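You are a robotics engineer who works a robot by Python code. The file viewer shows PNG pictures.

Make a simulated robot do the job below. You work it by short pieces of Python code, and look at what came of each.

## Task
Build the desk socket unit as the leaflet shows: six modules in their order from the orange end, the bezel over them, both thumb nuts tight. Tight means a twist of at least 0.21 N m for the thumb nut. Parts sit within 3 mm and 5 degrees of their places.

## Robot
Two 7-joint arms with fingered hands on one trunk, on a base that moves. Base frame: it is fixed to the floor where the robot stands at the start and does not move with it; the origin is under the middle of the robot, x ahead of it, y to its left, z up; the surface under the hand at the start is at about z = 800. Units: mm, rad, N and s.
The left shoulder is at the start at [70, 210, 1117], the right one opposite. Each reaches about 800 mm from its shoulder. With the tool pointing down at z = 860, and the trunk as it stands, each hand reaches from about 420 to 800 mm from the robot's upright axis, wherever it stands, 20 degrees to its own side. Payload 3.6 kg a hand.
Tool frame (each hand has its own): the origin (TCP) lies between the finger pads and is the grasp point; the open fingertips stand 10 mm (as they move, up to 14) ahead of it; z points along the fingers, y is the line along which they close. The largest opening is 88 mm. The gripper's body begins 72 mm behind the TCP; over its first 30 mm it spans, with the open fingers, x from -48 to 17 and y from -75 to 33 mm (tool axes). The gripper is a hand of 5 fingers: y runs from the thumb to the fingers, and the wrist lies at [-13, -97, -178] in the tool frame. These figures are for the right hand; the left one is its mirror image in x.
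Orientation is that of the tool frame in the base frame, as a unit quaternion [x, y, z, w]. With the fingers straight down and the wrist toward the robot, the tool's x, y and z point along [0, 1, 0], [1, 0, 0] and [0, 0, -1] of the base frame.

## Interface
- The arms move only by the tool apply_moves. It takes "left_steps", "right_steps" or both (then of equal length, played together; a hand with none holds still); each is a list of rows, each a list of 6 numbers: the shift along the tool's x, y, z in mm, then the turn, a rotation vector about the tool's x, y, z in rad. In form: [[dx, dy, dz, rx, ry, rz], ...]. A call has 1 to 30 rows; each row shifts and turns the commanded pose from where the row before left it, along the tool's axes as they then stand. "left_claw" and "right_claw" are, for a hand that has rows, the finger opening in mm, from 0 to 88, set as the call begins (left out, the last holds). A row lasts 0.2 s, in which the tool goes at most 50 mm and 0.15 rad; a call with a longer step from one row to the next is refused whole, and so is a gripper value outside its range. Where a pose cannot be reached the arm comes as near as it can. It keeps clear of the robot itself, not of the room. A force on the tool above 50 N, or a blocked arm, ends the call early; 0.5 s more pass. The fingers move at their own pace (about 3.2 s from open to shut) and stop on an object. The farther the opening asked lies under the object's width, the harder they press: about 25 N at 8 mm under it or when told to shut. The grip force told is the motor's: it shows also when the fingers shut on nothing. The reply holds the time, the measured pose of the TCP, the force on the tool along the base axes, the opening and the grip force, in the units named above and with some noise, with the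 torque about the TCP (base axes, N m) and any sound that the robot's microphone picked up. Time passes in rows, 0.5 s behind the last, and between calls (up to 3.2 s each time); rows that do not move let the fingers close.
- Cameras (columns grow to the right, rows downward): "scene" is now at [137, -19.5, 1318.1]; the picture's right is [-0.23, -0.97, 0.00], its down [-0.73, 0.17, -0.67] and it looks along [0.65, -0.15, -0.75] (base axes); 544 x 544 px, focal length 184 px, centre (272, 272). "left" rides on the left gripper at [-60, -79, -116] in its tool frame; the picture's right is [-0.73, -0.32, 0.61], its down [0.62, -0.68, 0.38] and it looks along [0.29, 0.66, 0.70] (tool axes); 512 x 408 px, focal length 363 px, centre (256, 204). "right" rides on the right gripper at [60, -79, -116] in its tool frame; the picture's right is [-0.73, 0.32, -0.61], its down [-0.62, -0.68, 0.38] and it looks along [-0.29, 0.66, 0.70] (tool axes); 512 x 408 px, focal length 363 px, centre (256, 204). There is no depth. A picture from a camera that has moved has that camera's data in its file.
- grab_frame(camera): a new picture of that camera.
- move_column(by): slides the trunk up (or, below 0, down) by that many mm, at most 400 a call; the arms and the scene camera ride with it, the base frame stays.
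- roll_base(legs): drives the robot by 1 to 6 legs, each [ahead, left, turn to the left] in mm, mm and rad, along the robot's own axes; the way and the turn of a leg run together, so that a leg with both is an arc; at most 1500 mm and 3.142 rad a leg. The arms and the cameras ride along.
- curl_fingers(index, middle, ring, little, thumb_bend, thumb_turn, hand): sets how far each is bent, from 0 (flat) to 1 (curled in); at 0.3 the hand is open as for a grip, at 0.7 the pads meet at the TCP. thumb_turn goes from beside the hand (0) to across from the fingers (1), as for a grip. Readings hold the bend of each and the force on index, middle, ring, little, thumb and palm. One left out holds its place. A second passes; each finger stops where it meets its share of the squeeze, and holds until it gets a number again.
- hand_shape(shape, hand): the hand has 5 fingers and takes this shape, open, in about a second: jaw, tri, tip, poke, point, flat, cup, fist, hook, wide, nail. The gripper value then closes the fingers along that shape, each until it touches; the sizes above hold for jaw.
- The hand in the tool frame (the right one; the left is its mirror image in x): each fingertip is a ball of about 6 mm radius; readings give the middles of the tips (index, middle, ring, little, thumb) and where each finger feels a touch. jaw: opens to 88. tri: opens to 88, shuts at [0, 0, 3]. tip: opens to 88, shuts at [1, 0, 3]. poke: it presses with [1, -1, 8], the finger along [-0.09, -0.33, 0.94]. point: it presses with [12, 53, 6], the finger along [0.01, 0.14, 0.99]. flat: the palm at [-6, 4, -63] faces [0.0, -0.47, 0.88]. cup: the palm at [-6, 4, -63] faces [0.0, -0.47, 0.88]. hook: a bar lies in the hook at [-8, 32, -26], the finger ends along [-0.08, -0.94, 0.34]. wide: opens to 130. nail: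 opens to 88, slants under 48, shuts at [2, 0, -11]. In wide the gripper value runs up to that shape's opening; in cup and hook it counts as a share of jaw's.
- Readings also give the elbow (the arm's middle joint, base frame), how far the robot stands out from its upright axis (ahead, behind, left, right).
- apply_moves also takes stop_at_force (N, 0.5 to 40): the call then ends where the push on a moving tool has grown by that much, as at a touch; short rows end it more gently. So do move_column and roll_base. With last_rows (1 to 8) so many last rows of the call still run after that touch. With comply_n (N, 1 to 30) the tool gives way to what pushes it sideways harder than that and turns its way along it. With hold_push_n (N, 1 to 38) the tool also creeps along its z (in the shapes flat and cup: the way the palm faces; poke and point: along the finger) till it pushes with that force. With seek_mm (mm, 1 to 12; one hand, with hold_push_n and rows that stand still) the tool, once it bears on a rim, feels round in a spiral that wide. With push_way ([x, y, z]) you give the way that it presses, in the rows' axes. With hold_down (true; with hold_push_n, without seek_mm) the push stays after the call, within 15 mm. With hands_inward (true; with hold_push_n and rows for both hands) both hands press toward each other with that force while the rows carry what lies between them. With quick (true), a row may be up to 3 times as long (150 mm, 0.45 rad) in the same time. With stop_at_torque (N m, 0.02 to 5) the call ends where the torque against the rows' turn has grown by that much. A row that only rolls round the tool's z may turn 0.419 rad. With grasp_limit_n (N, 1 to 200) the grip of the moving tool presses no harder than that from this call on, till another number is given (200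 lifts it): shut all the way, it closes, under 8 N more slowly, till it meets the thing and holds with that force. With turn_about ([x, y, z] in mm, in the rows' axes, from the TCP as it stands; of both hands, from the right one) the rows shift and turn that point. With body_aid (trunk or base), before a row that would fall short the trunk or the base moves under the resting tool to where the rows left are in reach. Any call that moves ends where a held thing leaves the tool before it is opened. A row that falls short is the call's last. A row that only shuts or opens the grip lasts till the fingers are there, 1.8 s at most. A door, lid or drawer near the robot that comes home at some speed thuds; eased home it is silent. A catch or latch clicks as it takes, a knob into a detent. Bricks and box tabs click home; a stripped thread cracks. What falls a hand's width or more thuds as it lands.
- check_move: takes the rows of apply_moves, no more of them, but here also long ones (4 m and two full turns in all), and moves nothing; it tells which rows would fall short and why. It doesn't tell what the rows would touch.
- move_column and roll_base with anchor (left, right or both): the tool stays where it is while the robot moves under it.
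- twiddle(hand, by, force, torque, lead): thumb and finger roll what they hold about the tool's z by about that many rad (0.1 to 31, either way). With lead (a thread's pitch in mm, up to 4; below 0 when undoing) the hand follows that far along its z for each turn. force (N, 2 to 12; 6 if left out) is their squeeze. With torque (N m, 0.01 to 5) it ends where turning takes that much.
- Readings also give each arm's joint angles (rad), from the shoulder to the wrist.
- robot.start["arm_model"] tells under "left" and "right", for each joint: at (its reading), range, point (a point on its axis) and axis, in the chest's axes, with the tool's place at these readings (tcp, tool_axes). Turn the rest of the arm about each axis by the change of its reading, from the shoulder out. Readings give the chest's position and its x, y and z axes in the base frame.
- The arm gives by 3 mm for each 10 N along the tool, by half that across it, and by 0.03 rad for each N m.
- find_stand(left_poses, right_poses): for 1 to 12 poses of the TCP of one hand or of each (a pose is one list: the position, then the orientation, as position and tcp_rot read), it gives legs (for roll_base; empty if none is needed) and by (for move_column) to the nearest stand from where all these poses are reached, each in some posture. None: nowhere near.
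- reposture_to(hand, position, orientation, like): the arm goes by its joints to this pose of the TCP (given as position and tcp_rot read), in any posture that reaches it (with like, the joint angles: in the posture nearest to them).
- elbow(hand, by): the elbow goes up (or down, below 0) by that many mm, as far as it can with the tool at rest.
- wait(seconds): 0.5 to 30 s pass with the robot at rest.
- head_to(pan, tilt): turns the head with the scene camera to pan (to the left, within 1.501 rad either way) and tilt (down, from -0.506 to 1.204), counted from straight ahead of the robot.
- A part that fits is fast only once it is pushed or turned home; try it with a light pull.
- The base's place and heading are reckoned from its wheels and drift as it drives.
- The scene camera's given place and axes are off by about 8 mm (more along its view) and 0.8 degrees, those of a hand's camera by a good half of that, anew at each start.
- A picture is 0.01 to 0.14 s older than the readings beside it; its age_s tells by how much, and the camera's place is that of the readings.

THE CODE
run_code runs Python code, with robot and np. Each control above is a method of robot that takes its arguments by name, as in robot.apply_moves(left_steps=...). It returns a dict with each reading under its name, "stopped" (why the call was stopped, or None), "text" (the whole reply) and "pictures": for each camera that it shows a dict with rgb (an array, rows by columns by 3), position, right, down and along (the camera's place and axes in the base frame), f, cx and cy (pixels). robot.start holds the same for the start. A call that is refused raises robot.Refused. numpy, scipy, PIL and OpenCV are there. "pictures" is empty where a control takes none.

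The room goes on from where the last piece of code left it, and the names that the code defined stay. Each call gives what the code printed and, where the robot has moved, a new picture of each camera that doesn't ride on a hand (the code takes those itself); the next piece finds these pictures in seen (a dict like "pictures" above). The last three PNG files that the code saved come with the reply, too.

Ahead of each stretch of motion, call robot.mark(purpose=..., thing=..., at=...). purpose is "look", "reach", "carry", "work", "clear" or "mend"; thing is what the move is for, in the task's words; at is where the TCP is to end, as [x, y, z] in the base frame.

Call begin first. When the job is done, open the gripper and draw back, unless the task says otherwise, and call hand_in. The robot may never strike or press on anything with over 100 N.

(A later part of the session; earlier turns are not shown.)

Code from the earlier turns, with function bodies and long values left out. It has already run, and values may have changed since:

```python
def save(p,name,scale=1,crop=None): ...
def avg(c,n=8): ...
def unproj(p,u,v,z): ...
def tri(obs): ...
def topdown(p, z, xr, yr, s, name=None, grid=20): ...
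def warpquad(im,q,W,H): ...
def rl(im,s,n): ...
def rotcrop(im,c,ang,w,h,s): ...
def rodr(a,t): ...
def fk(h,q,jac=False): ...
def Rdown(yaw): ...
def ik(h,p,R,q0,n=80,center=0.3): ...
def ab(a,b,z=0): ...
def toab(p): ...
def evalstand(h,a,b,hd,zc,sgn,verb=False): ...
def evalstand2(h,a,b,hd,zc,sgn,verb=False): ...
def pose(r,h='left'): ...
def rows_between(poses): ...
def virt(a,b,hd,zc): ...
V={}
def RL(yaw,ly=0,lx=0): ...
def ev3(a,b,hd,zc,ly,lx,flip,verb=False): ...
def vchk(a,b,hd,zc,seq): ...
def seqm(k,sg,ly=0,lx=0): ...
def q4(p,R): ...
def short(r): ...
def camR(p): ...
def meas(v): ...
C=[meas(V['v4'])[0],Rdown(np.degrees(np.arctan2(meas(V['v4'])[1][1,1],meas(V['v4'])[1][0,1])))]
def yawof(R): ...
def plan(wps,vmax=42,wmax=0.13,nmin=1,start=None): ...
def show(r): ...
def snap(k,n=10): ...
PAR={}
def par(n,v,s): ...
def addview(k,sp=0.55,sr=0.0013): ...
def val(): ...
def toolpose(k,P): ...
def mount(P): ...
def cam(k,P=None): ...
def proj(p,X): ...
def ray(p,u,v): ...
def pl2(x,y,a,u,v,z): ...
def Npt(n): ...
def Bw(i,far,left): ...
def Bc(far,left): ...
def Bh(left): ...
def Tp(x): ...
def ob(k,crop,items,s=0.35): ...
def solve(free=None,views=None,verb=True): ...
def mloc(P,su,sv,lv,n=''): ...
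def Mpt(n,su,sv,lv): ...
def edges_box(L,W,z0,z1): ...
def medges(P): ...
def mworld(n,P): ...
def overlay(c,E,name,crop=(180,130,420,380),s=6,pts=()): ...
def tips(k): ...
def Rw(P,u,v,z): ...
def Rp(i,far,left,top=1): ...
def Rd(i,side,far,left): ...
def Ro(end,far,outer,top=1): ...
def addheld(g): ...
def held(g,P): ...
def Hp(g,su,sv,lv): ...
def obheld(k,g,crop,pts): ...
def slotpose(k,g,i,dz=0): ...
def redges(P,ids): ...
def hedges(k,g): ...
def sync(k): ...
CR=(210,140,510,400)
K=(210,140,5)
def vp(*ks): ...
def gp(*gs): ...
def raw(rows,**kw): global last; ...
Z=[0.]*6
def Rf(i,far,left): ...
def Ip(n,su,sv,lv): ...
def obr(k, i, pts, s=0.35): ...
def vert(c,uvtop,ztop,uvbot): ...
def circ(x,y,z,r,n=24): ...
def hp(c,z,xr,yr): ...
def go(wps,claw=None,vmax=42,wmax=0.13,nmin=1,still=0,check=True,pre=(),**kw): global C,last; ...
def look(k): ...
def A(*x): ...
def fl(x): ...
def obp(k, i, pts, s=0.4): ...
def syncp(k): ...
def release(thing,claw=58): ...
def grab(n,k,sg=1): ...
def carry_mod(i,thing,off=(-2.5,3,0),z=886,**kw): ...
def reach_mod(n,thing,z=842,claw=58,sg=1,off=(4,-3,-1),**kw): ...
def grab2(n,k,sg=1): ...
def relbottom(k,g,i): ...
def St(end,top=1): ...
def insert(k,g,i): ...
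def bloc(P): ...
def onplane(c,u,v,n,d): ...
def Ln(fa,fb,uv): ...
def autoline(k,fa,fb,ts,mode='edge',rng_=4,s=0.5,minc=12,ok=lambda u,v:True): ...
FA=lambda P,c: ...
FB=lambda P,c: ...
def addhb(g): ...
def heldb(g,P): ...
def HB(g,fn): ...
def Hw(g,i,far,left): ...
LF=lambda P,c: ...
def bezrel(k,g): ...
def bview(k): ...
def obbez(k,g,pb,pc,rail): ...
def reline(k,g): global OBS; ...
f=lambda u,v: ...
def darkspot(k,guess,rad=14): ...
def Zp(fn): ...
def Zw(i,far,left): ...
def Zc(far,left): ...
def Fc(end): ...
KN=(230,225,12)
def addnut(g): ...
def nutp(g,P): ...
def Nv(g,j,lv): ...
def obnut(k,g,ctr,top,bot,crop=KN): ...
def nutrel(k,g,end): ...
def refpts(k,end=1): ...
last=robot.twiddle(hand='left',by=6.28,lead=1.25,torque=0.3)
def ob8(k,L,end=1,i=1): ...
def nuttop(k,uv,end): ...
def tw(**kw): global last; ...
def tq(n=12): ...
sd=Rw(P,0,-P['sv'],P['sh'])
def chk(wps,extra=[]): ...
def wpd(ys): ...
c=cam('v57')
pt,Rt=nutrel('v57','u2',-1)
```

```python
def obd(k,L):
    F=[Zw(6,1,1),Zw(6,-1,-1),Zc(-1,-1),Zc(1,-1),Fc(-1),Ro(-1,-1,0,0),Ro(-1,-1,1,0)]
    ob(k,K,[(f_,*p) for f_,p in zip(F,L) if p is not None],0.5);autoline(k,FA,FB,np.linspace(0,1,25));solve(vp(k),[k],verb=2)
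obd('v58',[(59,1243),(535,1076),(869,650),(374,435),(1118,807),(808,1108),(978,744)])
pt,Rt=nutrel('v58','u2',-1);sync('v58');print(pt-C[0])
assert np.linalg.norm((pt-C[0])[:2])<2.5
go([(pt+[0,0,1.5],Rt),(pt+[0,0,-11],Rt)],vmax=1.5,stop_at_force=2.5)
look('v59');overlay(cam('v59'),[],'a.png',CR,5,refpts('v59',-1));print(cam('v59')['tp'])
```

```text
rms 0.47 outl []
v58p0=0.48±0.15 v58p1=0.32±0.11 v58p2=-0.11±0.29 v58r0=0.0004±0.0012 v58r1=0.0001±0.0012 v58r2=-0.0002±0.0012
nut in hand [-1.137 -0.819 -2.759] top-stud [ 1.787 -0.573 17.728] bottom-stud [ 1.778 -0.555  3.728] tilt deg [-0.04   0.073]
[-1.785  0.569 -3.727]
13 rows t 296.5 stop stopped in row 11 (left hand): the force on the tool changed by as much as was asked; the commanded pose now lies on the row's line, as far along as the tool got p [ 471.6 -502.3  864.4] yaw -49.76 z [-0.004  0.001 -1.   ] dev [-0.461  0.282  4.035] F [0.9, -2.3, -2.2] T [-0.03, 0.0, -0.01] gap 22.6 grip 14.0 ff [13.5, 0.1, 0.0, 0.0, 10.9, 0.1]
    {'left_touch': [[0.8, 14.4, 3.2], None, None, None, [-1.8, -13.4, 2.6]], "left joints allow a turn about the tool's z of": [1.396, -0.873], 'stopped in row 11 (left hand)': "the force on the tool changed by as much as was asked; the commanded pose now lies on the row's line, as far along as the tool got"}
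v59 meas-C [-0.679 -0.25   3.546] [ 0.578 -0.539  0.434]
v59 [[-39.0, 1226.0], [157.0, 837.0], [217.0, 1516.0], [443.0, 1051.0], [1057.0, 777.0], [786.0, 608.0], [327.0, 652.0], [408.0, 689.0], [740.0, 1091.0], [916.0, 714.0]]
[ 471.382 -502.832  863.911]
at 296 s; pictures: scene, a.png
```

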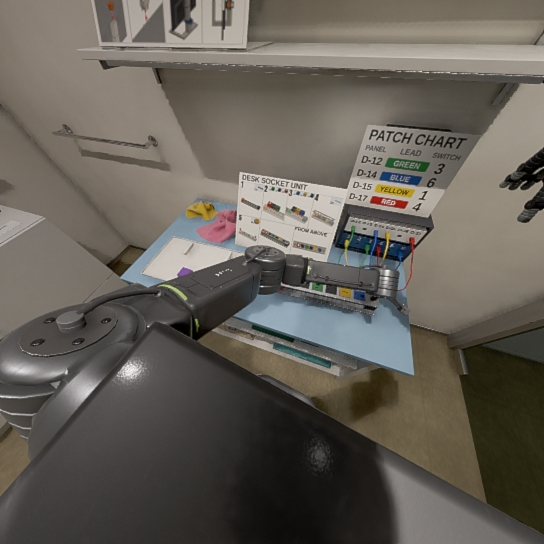

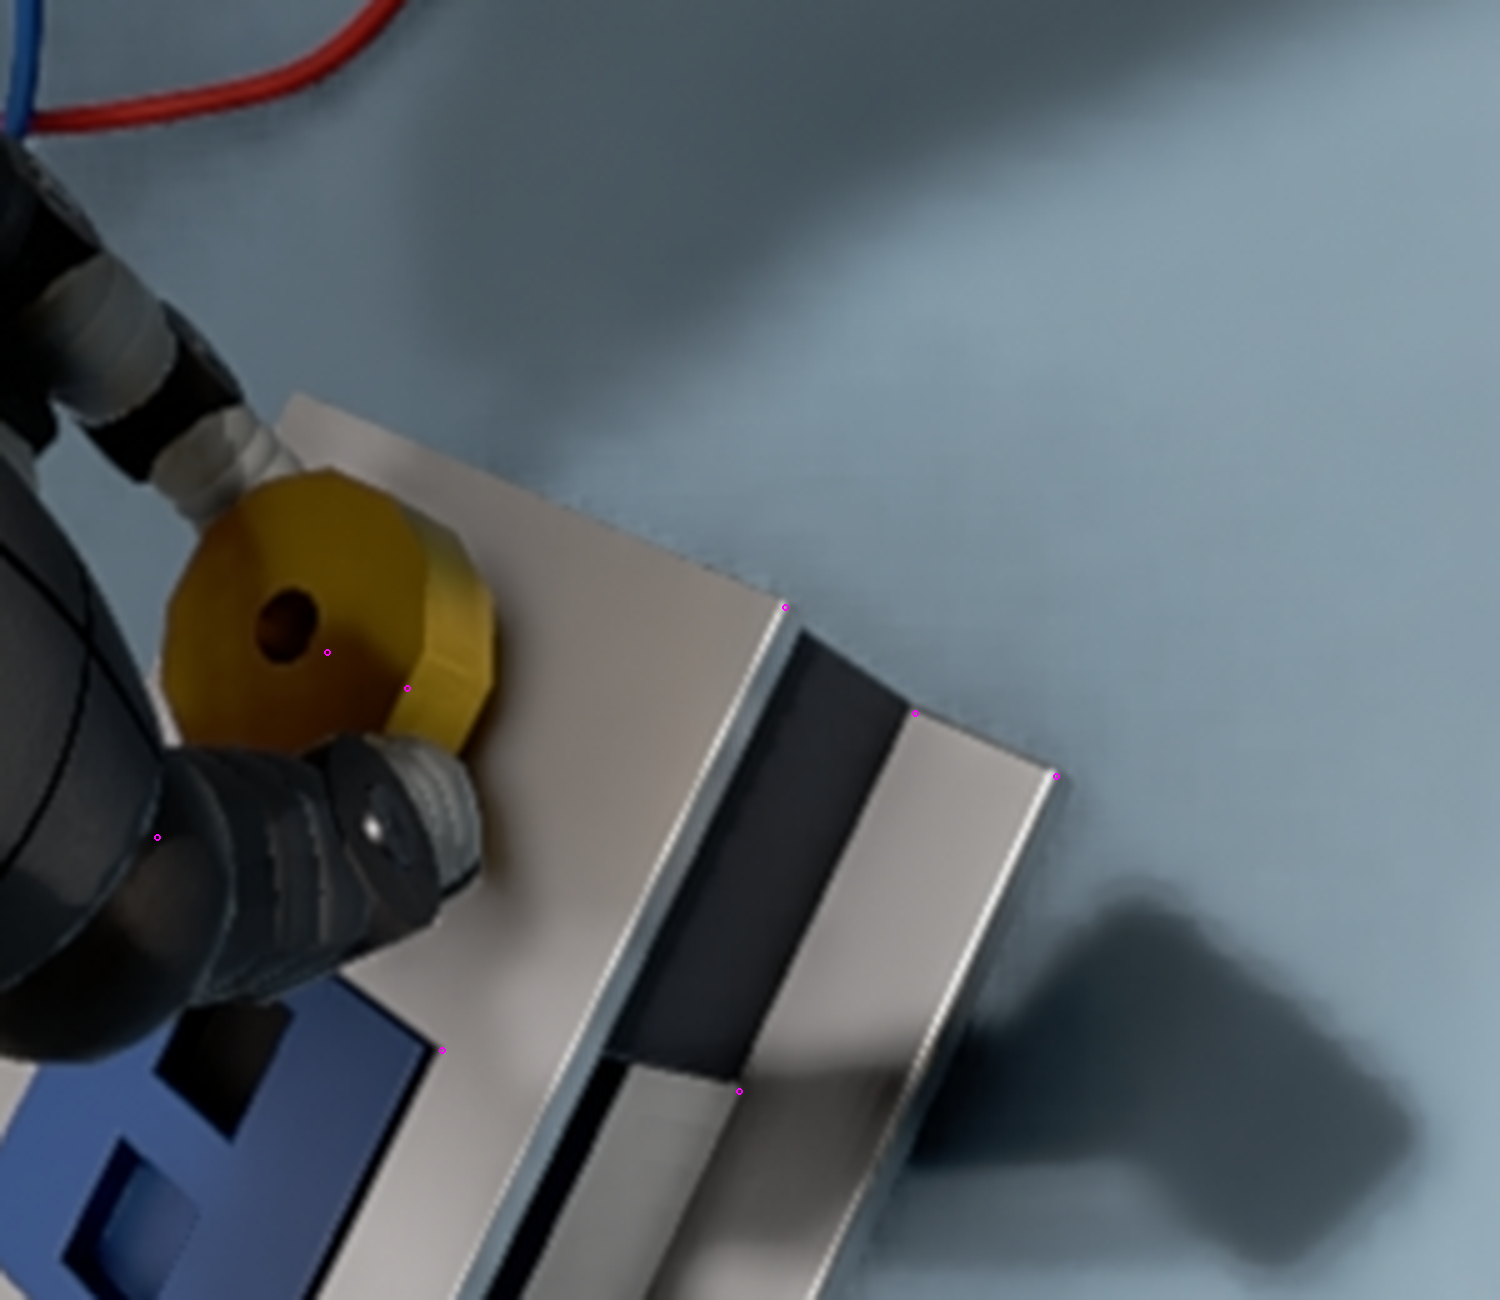

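```python
obd('v59',[None,(439,1047),(784,600),(296,391),(1054,770),(737,1084),(912,707)])
nuttop('v59',A(210+287/5,140+626/5),-1)
robot.mark(purpose='work',thing='second thumb nut',at=[471.4,-502.8,859.3])
tw(by=17,lead=1.2,torque=0.3)
look('v60');overlay(cam('v60'),[],'a.png',CR,5,refpts('v60',-1));print(cam('v60')['tp'])
```

```text
rms 0.64 outl []
v59p0=-0.11±0.17 v59p1=0.45±0.12 v59p2=-0.25±0.35 v59r0=0.0002±0.0012 v59r1=-0.0000±0.0013 v59r2=0.0000±0.0012
v59 nut top z [865.858] res px [-0.221  0.485] tcp [ 471.274 -502.385  863.663] stud in tool [-0.659 -0.161 -2.194]
t: 349.9
left_position: [470.8, -501.8, 860.9]
left_tcp_rot: [0.939, 0.344, -0.002, -0.001]
left_wrist_force: [-0.6, -0.1, 0.1]
left_wrist_torque: [-0.03, 0.02, -0.02]
left_finger_gap: 30.2
left_grip_force: 0.1
left_shape: tip
left_bend: [0.56, 0.95, 0.97, 0.98, 0.55, 1.0]
left_finger forces: [0.1, 0.1, 0.0, 0.1, 0.0, 0.0]
left_fingertips: [[-0.2, 21.2, 4.2], [7.0, -2.9, -42.8], [21.1, -5.3, -48.7], [30.8, -6.0, -54.6], [-1.6, -22.1, 2.1]]
left_joint angles: [1.049, -0.04, -1.508, 1.196, 0.494, -1.084, 1.068]
left_elbow: [445.6, -129.4, 1084.9]
fingers rolled: 16.965
strokes: 27
v60 meas-C [-1.51   0.742  0.422] [ 0.741 -0.08   0.07 ]
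v60 [[-66.0, 1211.0], [132.0, 819.0], [188.0, 1501.0], [416.0, 1031.0], [1037.0, 757.0], [761.0, 584.0], [300.0, 631.0], [383.0, 668.0], [719.0, 1075.0], [896.0, 695.0]]
[ 470.552 -501.84   860.787]
at 350 s; pictures: scene, a.png
```

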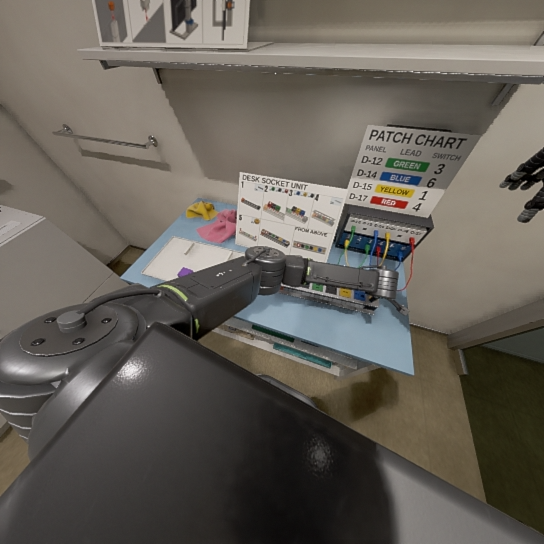

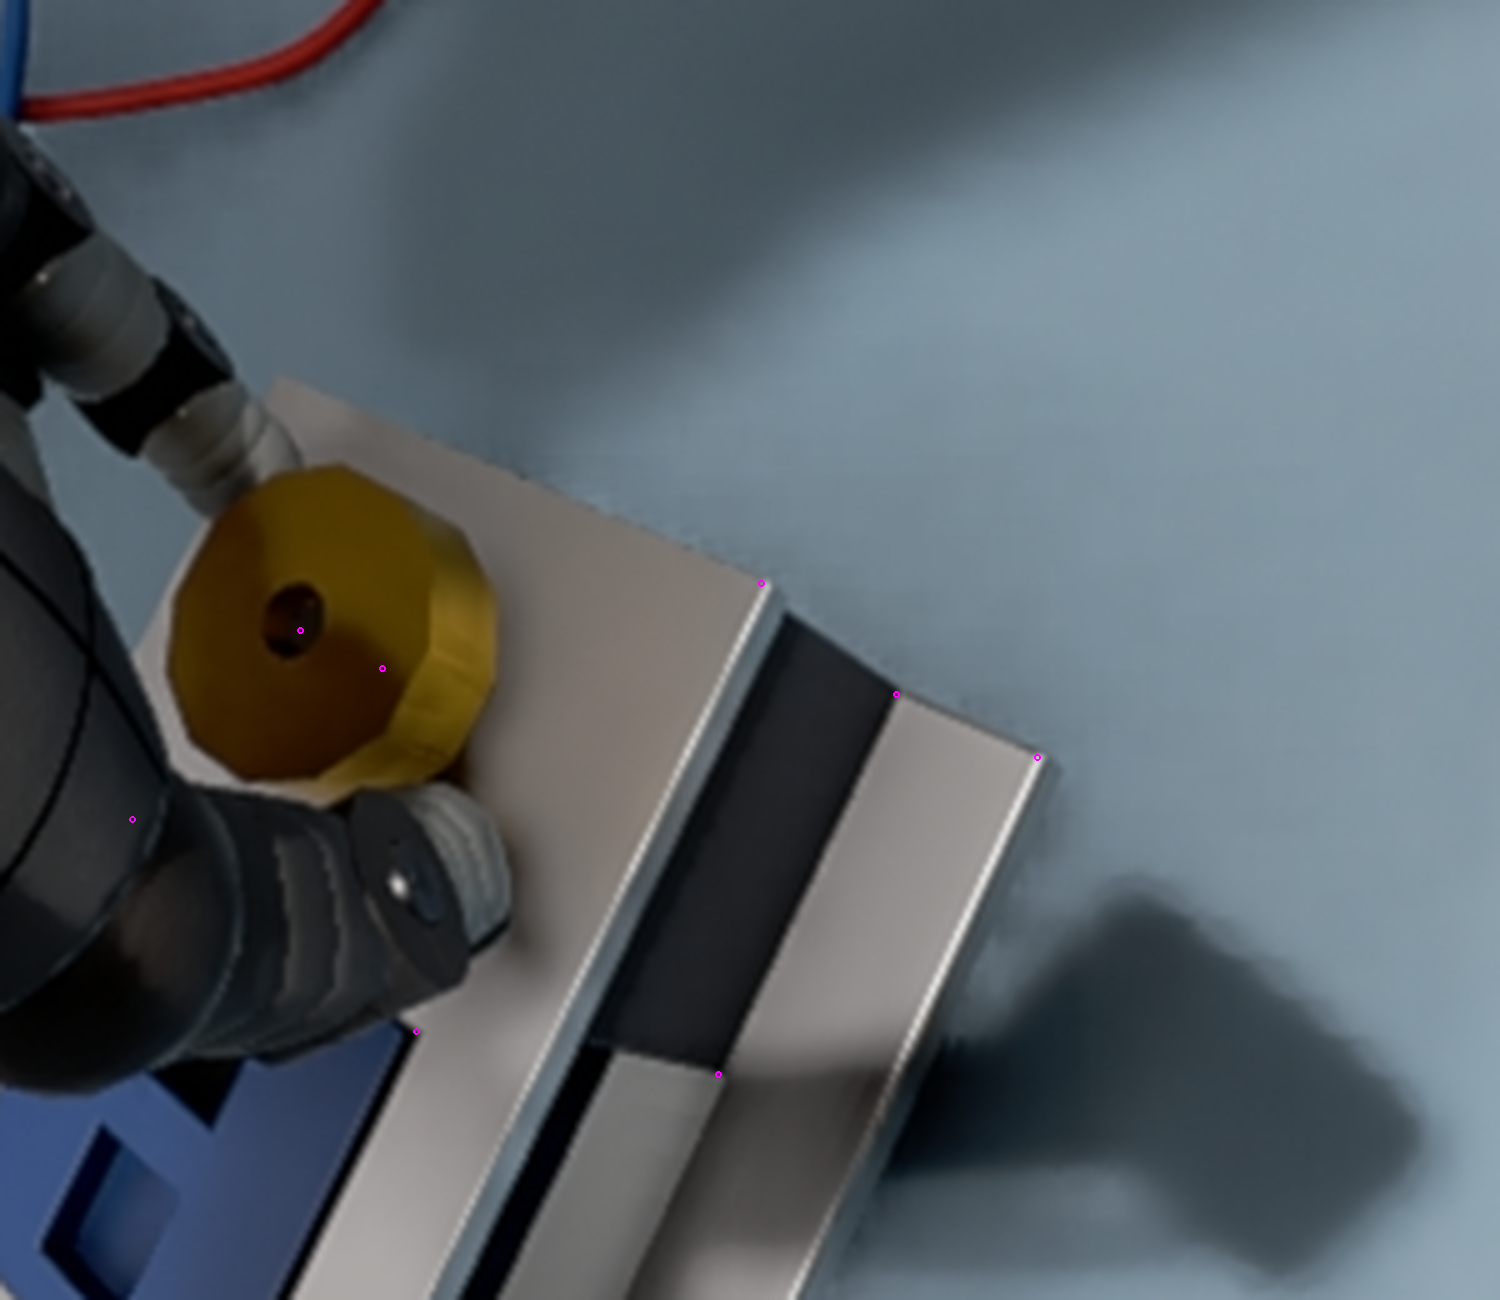

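```python
obd('v60',[None,(418,1031),(768,579),(278,374),(1043,754),(721,1073),(900,690)])
nuttop('v60',A(210+293/5,140+620/5),-1)
```

```text
rms 0.8 outl []
v60p0=0.63±0.16 v60p1=0.19±0.11 v60p2=-0.29±0.34 v60r0=-0.0000±0.0012 v60r1=-0.0004±0.0013 v60r2=-0.0002±0.0012
v60 nut top z [861.965] res px [-0.189  0.409] tcp [ 471.183 -501.649  860.5  ] stud in tool [-1.064  0.461 -1.463]
at 350 s; pictures: none, as the robot has not moved
```

```python
tw(by=4.5,lead=1.5,torque=0.08)
look('v61');overlay(cam('v61'),[],'a.png',CR,5,refpts('v61',-1));print(cam('v61')['tp'])
```

```text
t: 361.3
left_position: [470.9, -501.6, 860.6]
left_tcp_rot: [0.939, 0.344, -0.002, -0.001]
left_wrist_force: [-0.5, -0.1, 0.4]
left_mean force: [1.29, -1.35, 0.23]
left_wrist_torque: [-0.01, -0.03, -0.03]
left_finger_gap: 24.4
left_grip_force: 0.0
left_shape: tip
left_bend: [0.56, 0.96, 0.97, 0.99, 0.61, 1.0]
left_finger forces: [0.0, 0.0, 0.0, 0.1, 0.0, 0.0]
left_fingertips: [[-8.3, 19.7, 3.5], [7.0, -2.9, -42.8], [21.2, -5.7, -48.4], [29.0, -6.4, -54.4], [6.8, -19.4, 3.0]]
left_joint angles: [1.047, -0.038, -1.508, 1.197, 0.494, -1.084, 1.068]
left_elbow: [446.4, -126.8, 1089.1]
fingers rolled: 2.653
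strokes: 4
stopped: the twist at the wrist rose to the torque asked for
v61 meas-C [-1.37   0.991  0.072] [ 0.714 -0.076  0.075]
v61 [[-67.0, 1208.0], [131.0, 816.0], [187.0, 1499.0], [416.0, 1028.0], [1038.0, 754.0], [762.0, 579.0], [300.0, 627.0], [383.0, 665.0], [719.0, 1072.0], [897.0, 691.0]]
[ 470.691 -501.591  860.437]
at 361 s; pictures: scene, a.png
```

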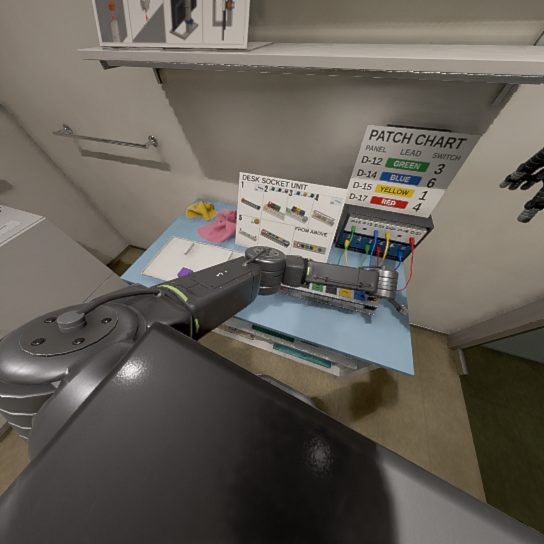

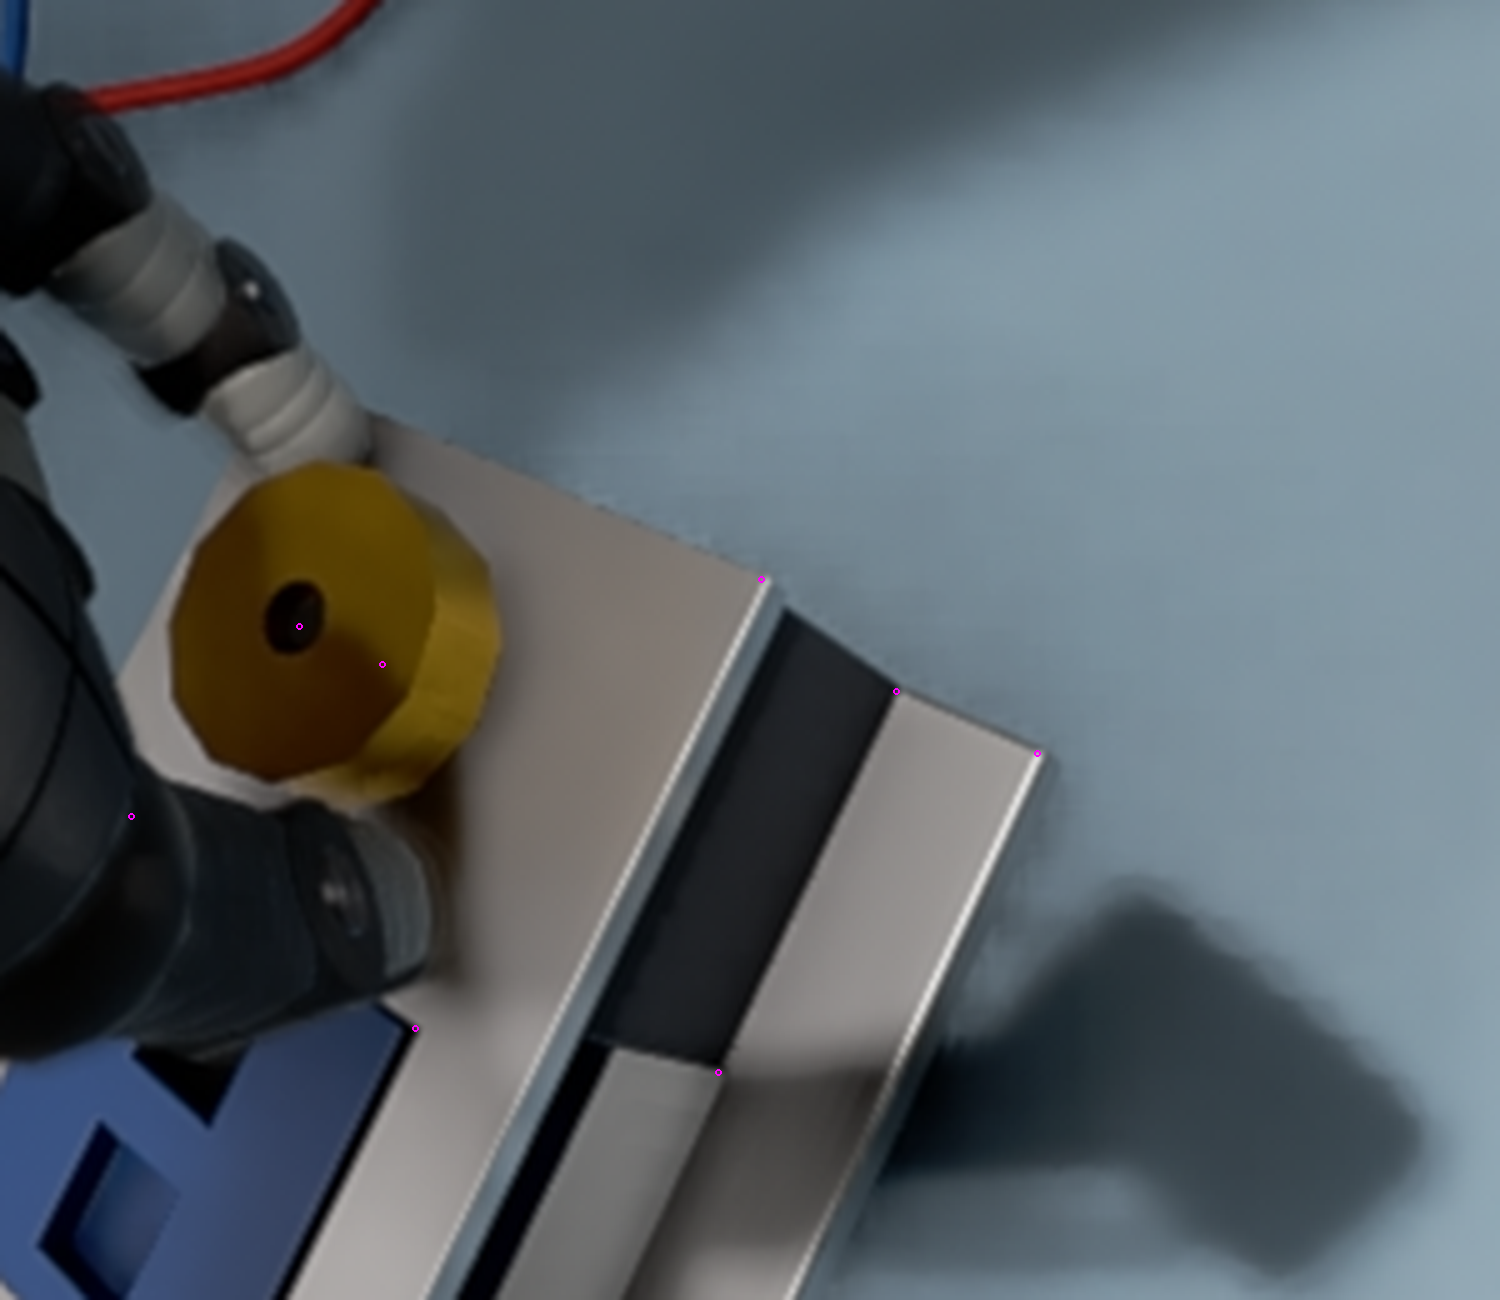

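```python
obd('v61',[None,(418,1028),(768,575),None,(1043,750),(721,1070),(900,686)])
zt2=nuttop('v61',A(210+295/5,140+617/5),-1)
c=cam('v61');s=unproj(c,210+295/5,140+617/5,861.5);an=[]
for u_,v_ in[(317,459),(382,470),(426,520),(437,605),(407,700),(272,785),(208,757),(172,690),(168,615),(194,540)]:
    X=unproj(c,210+u_/5,140+v_/5,861.5)-s;an.append(np.arctan2(X[1],X[0]));print(round(np.degrees(an[-1])%30,1),np.hypot(*X[:2]).round(2),end='; ')
ph=np.degrees(np.angle(np.mean(np.exp(12j*np.array(an))))/12);yf=(ph+15+58)%30-58;print('flat yaw',yf,s)
sync('v61');Rg=Rdown(yf);pg=A(s[0],s[1],859.3)-Rg@A(0,-0.5,0);print(pg-C[0])
go([(pg,Rg)],claw=33,vmax=5,wmax=0.1,nmin=3)
print(last['left_fingertips'])
ft=np.array(last['left_fingertips'])
if abs(ft[0,0])<3 and abs(ft[4,0])<3:
    raw([Z,Z,Z],left_claw=10)
look('v62');overlay(cam('v62'),[],'a.png',CR,5,refpts('v62',-1));print(cam('v62')['tp'])
```

```text
rms 0.74 outl []
v61p0=0.64±0.18 v61p1=0.17±0.12 v61p2=-0.50±0.40 v61r0=0.0002±0.0013 v61r1=-0.0002±0.0013 v61r2=-0.0004±0.0012
v61 nut top z [861.429] res px [-0.225  0.485] tcp [ 471.333 -501.422  859.941] stud in tool [-1.325  0.537 -1.487]
5.2 13.91; 5.9 14.18; 8.2 14.15; 7.8 13.81; 5.3 13.84; 5.4 13.8; 4.3 13.66; 2.0 13.59; 3.0 14.02; 4.7 14.41; flat yaw -39.81386626098643 [ 470.552 -502.882  861.5  ]
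[-0.397 -1.78  -0.641]
4 rows t 362.5 stop None p [ 470.4 -504.   860.7] yaw -39.84 z [-0.01   0.002 -1.   ] dev [-0.536 -0.798  1.4  ] F [0.5, 0.0, -0.5] T [-0.03, 0.01, -0.01] gap 33.0 grip 0.1 ff [0.1, 0.0, 0.0, 0.0, 0.0, 0.1]
    {"left joints allow a turn about the tool's z of": [1.571, -0.524]}
[[-0.3, 22.7, 3.5], [7.1, -2.7, -40.4], [20.4, -5.4, -45.6], [30.7, -6.8, -52.3], [0.0, -22.7, 2.5]]
t 363.9 stop None p [ 470.3 -504.1  860.6] yaw -39.69 z [-0.004  0.    -1.   ] dev [-0.636 -0.898  1.3  ] F [0.4, 0.6, -0.1] T [0.01, 0.02, 0.0] gap 18.9 grip 24.8 ff [22.5, 0.1, 0.0, 0.0, 22.6, 0.0]
    {'left_mean force': [0.46, 0.46, 0.13], 'left_touch': [[-0.1, 13.1, 3.5], None, None, None, [0.1, -13.7, 1.9]], 'right_mean force': [-0.07, 0.06, 0.02], "left joints allow a turn about the tool's z of": [1.571, -0.524]}
v62 meas-C [-0.511 -0.985  1.235] [0.696 4.295 1.388]
v62 [[-116.0, 1125.0], [114.0, 789.0], [77.0, 1456.0], [350.0, 1062.0], [1026.0, 869.0], [756.0, 688.0], [289.0, 656.0], [373.0, 692.0], [657.0, 1116.0], [896.0, 776.0]]
[ 470.426 -504.187  860.535]
at 364 s; pictures: scene, a.png
```

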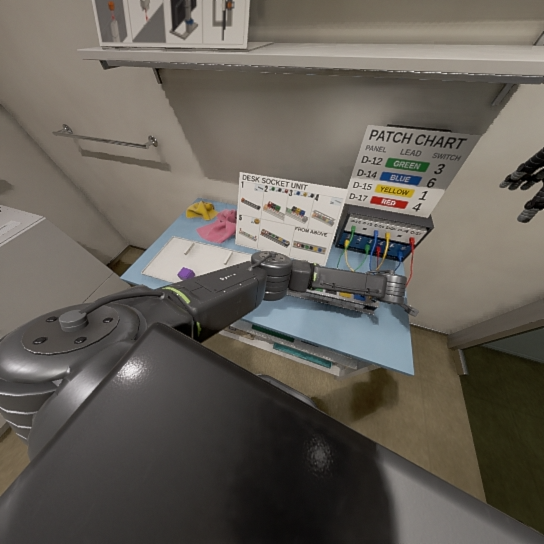

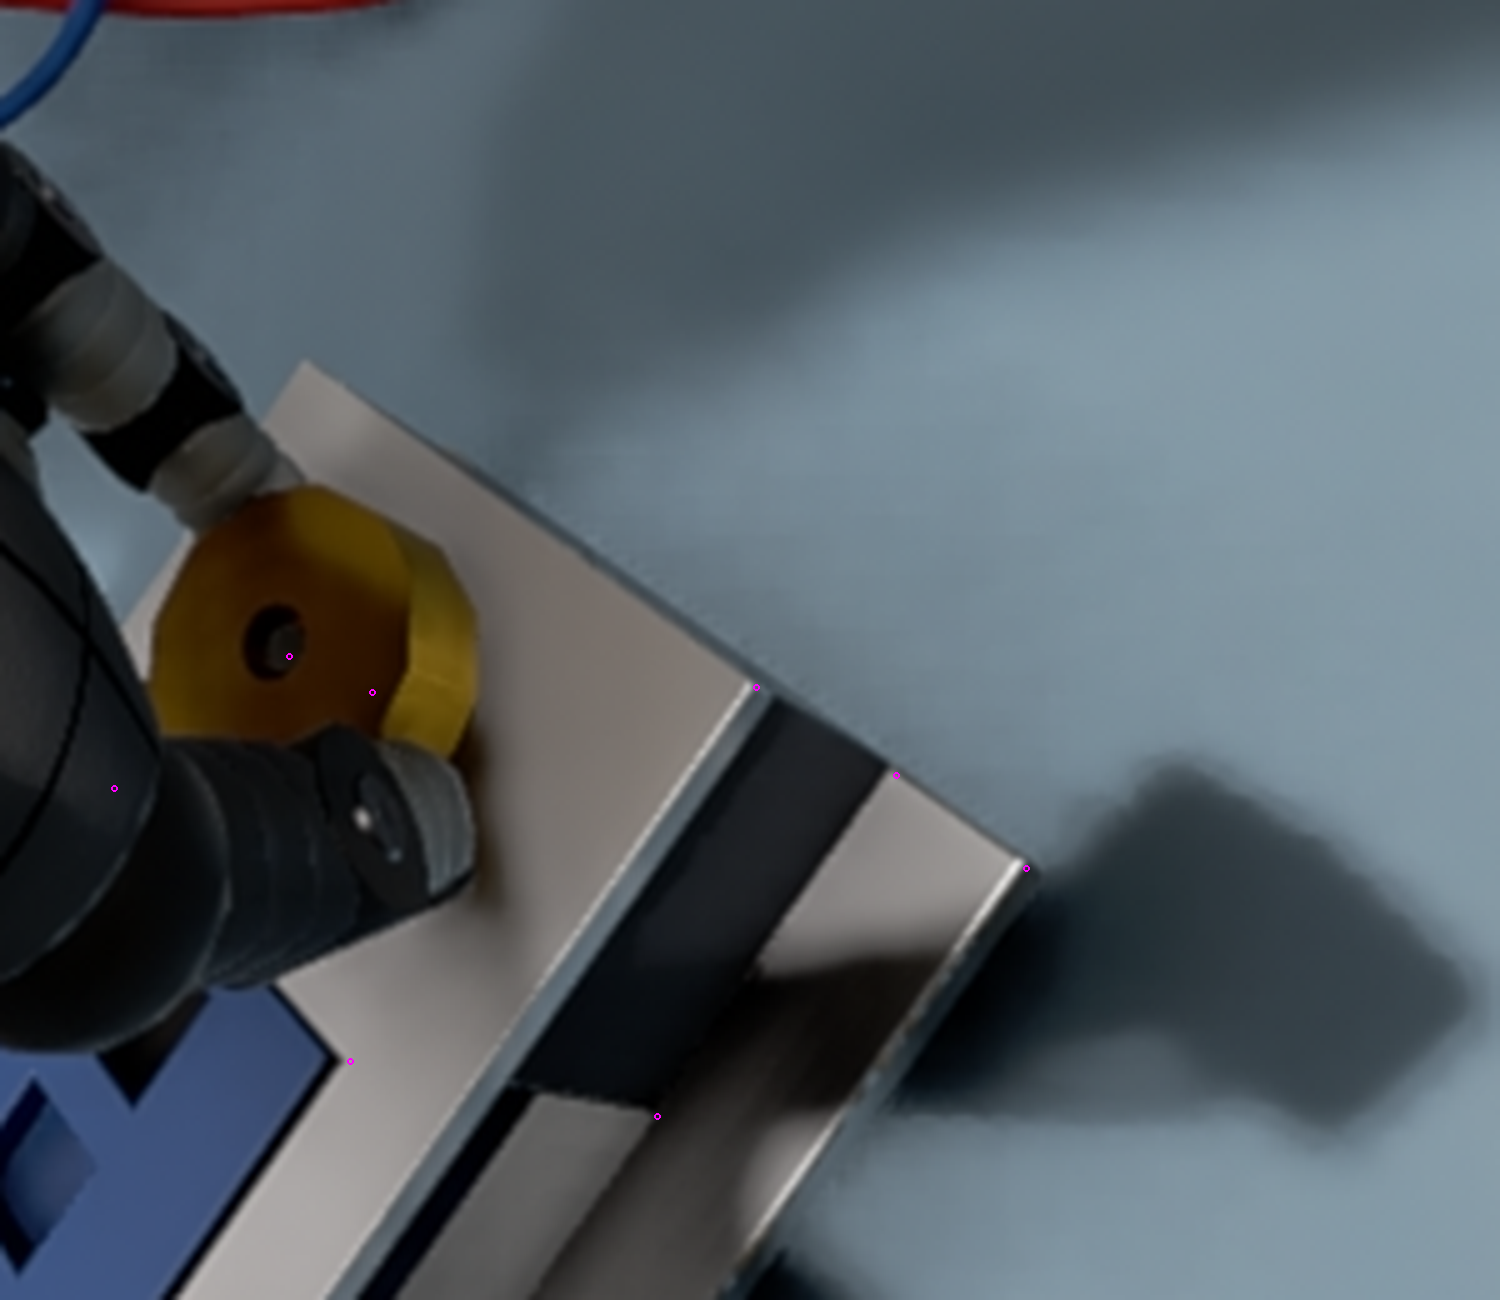

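```python
rows=[[0,0,0,0,0,0.03]]*30
print(robot.check_move(left_steps=rows)['text'][:30])
raw(rows,stop_at_torque=0.28,turn_about=[0.3,-0.6,0])
look('v63')
overlay(cam('v63'),[],'a.png',CR,5,refpts('v63',-1));print(cam('v63')['tp'])
```

```text
every row is in reach
left fin
t 370.3 stop stopped in row 21 (left hand): the held thing left the tool; the commanded pose is now the measured one p [ 469.8 -504.3  860. ] yaw -74.60 z [-0.006 -0.001 -1.   ] dev [-1.136 -1.098  0.7  ] F [-1.4, 0.9, 2.2] T [-0.05, -0.02, -0.02] gap 12.3 grip 0.0 ff [0.0, 0.0, 0.0, 0.0, 0.0, 0.0]
    {"left joints allow a turn about the tool's z of": [0.873, -1.222], 'stopped in row 21 (left hand)': 'the held thing left the tool; the commanded pose is now the measured one'}
v63 meas-C [-1.195 -1.364  0.909] [  -2.862    4.121 -606.066]
v63 [[95.0, 1488.0], [171.0, 969.0], [496.0, 1628.0], [542.0, 1010.0], [976.0, 592.0], [692.0, 457.0], [290.0, 663.0], [373.0, 700.0], [825.0, 1019.0], [832.0, 599.0]]
[ 469.741 -504.566  860.209]
at 370 s; pictures: scene, a.png
```

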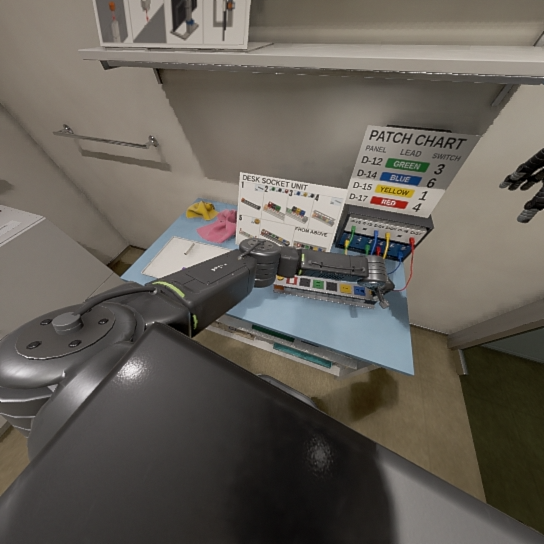

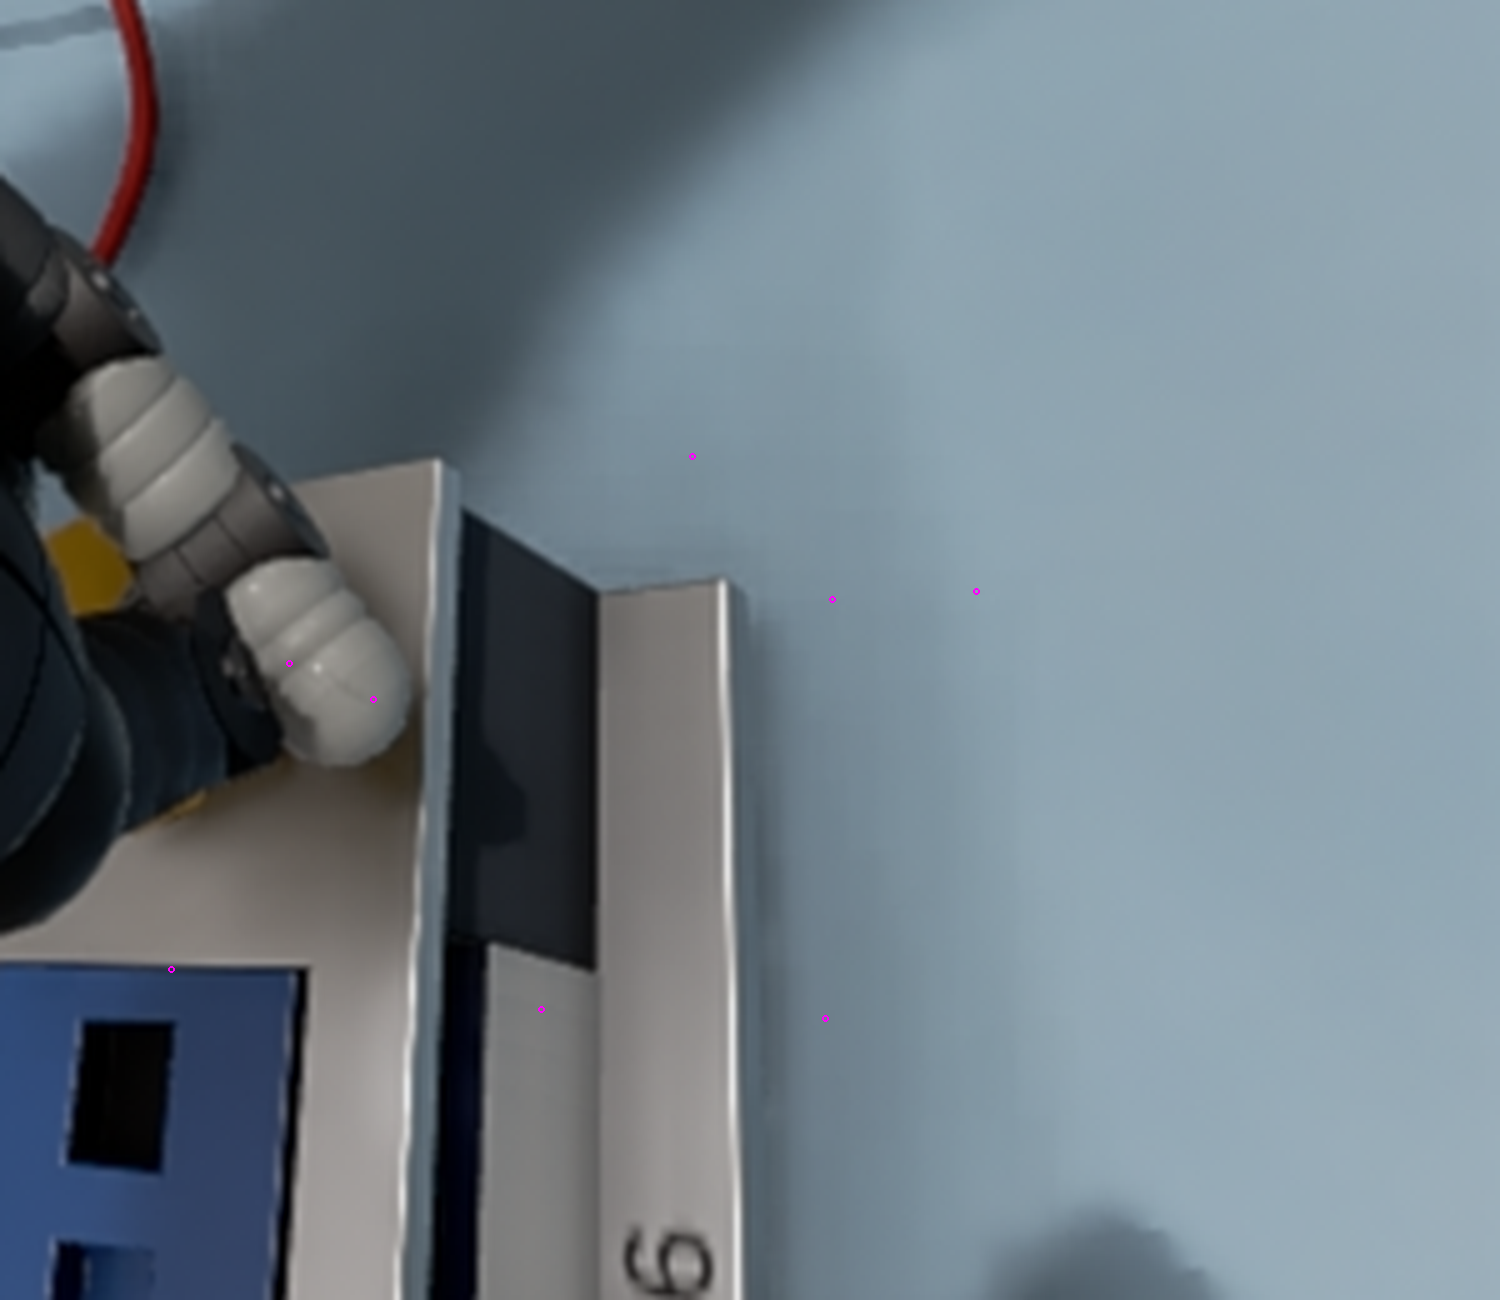

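```python
print(last['text'][:1100])
save(V['v63'],'b.png',2,(0,0,512,408))
S8=avg('scene',10);save(S8,'c.png',5,(130,160,420,340))
P=val();c=cam('v63')
for nm,F_,(u_,v_) in[('Fc',Fc(-1),(724,577)),('Zc',Zc(-1,-1),(440,459)),('Ro1',Ro(-1,-1,1,0),(600,592)),('Ro0',Ro(-1,-1,0,0),(596,972)),('Zw',Zw(6,-1,-1),(310,968))]:
    X0=F_(P,c);X=unproj(c,210+u_/5,140+v_/5,X0[2]);print(nm,X0,X-X0)
R8=avg('right',10);save(R8,'a.png',2,(0,0,512,408))
```

```text
t: 370.3
left_position: [469.8, -504.3, 860.0]
left_tcp_rot: [0.991, 0.134, -0.003, 0.0]
left_wrist_force: [-1.4, 0.9, 2.2]
left_wrist_torque: [-0.05, -0.02, -0.02]
left_finger_gap: 12.3
left_grip_force: 0.0
left_shape: tip
left_bend: [0.77, 1.0, 1.0, 1.0, 0.78, 1.0]
left_finger forces: [0.0, 0.0, 0.0, 0.0, 0.0, 0.0]
left_fingertips: [[-4.4, -9.0, -5.0], [6.6, -2.6, -49.5], [21.4, -3.5, -54.7], [30.8, -5.6, -58.5], [2.7, 4.9, -4.4]]
left_joint angles: [1.093, 0.017, -1.532, 1.162, 0.808, -0.822, 0.531]
left_elbow: [458.5, -116.3, 1099.7]
right_position: [438.2, -547.7, 1250.7]
right_tcp_rot: [0.863, 0.504, 0.001, -0.002]
right_wrist_force: [-0.3, 0.4, 0.2]
right_wrist_torque: [0.02, -0.02, -0.01]
right_finger_gap: 87.9
right_grip_force: 0.0
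right_shape: jaw
right_bend: [0.3, 0.3, 0.3, 0.3, 0.3, 0.97]
right_finger forces: [0.1, 0.0, 0.0, 0.0, 0.0, 0.1]
right_fingertips: [[4.9, 48.9, 1.8], [-8.7, 50.2, 3.0], [-22.9, 50.3, 0.3], [-37.1, 47.8, -16.0], [-0.6, -49.7, 0.9]]
right_joint angles: [2.154, 0.881, -1.696, 1.831, -1.655, 1.412, -2.182]
right_elbow: [86.2, -610.2, 1355.9]
left join
Fc [ 426.879 -508.397  808.044] [ 22.954 -10.732   0.   ]
Zc [ 436.799 -512.435  847.089] [ 22.767 -10.052   0.   ]
Ro1 [ 440.111 -512.943  807.59 ] [ 23.511 -10.04    0.   ]
Ro0 [ 452.852 -475.862  807.59 ] [21.187 -9.573  0.   ]
Zw [ 460.868 -473.87   847.089] [20.632 -8.467  0.   ]
at 370 s; pictures: b.png, c.png, a.png
```

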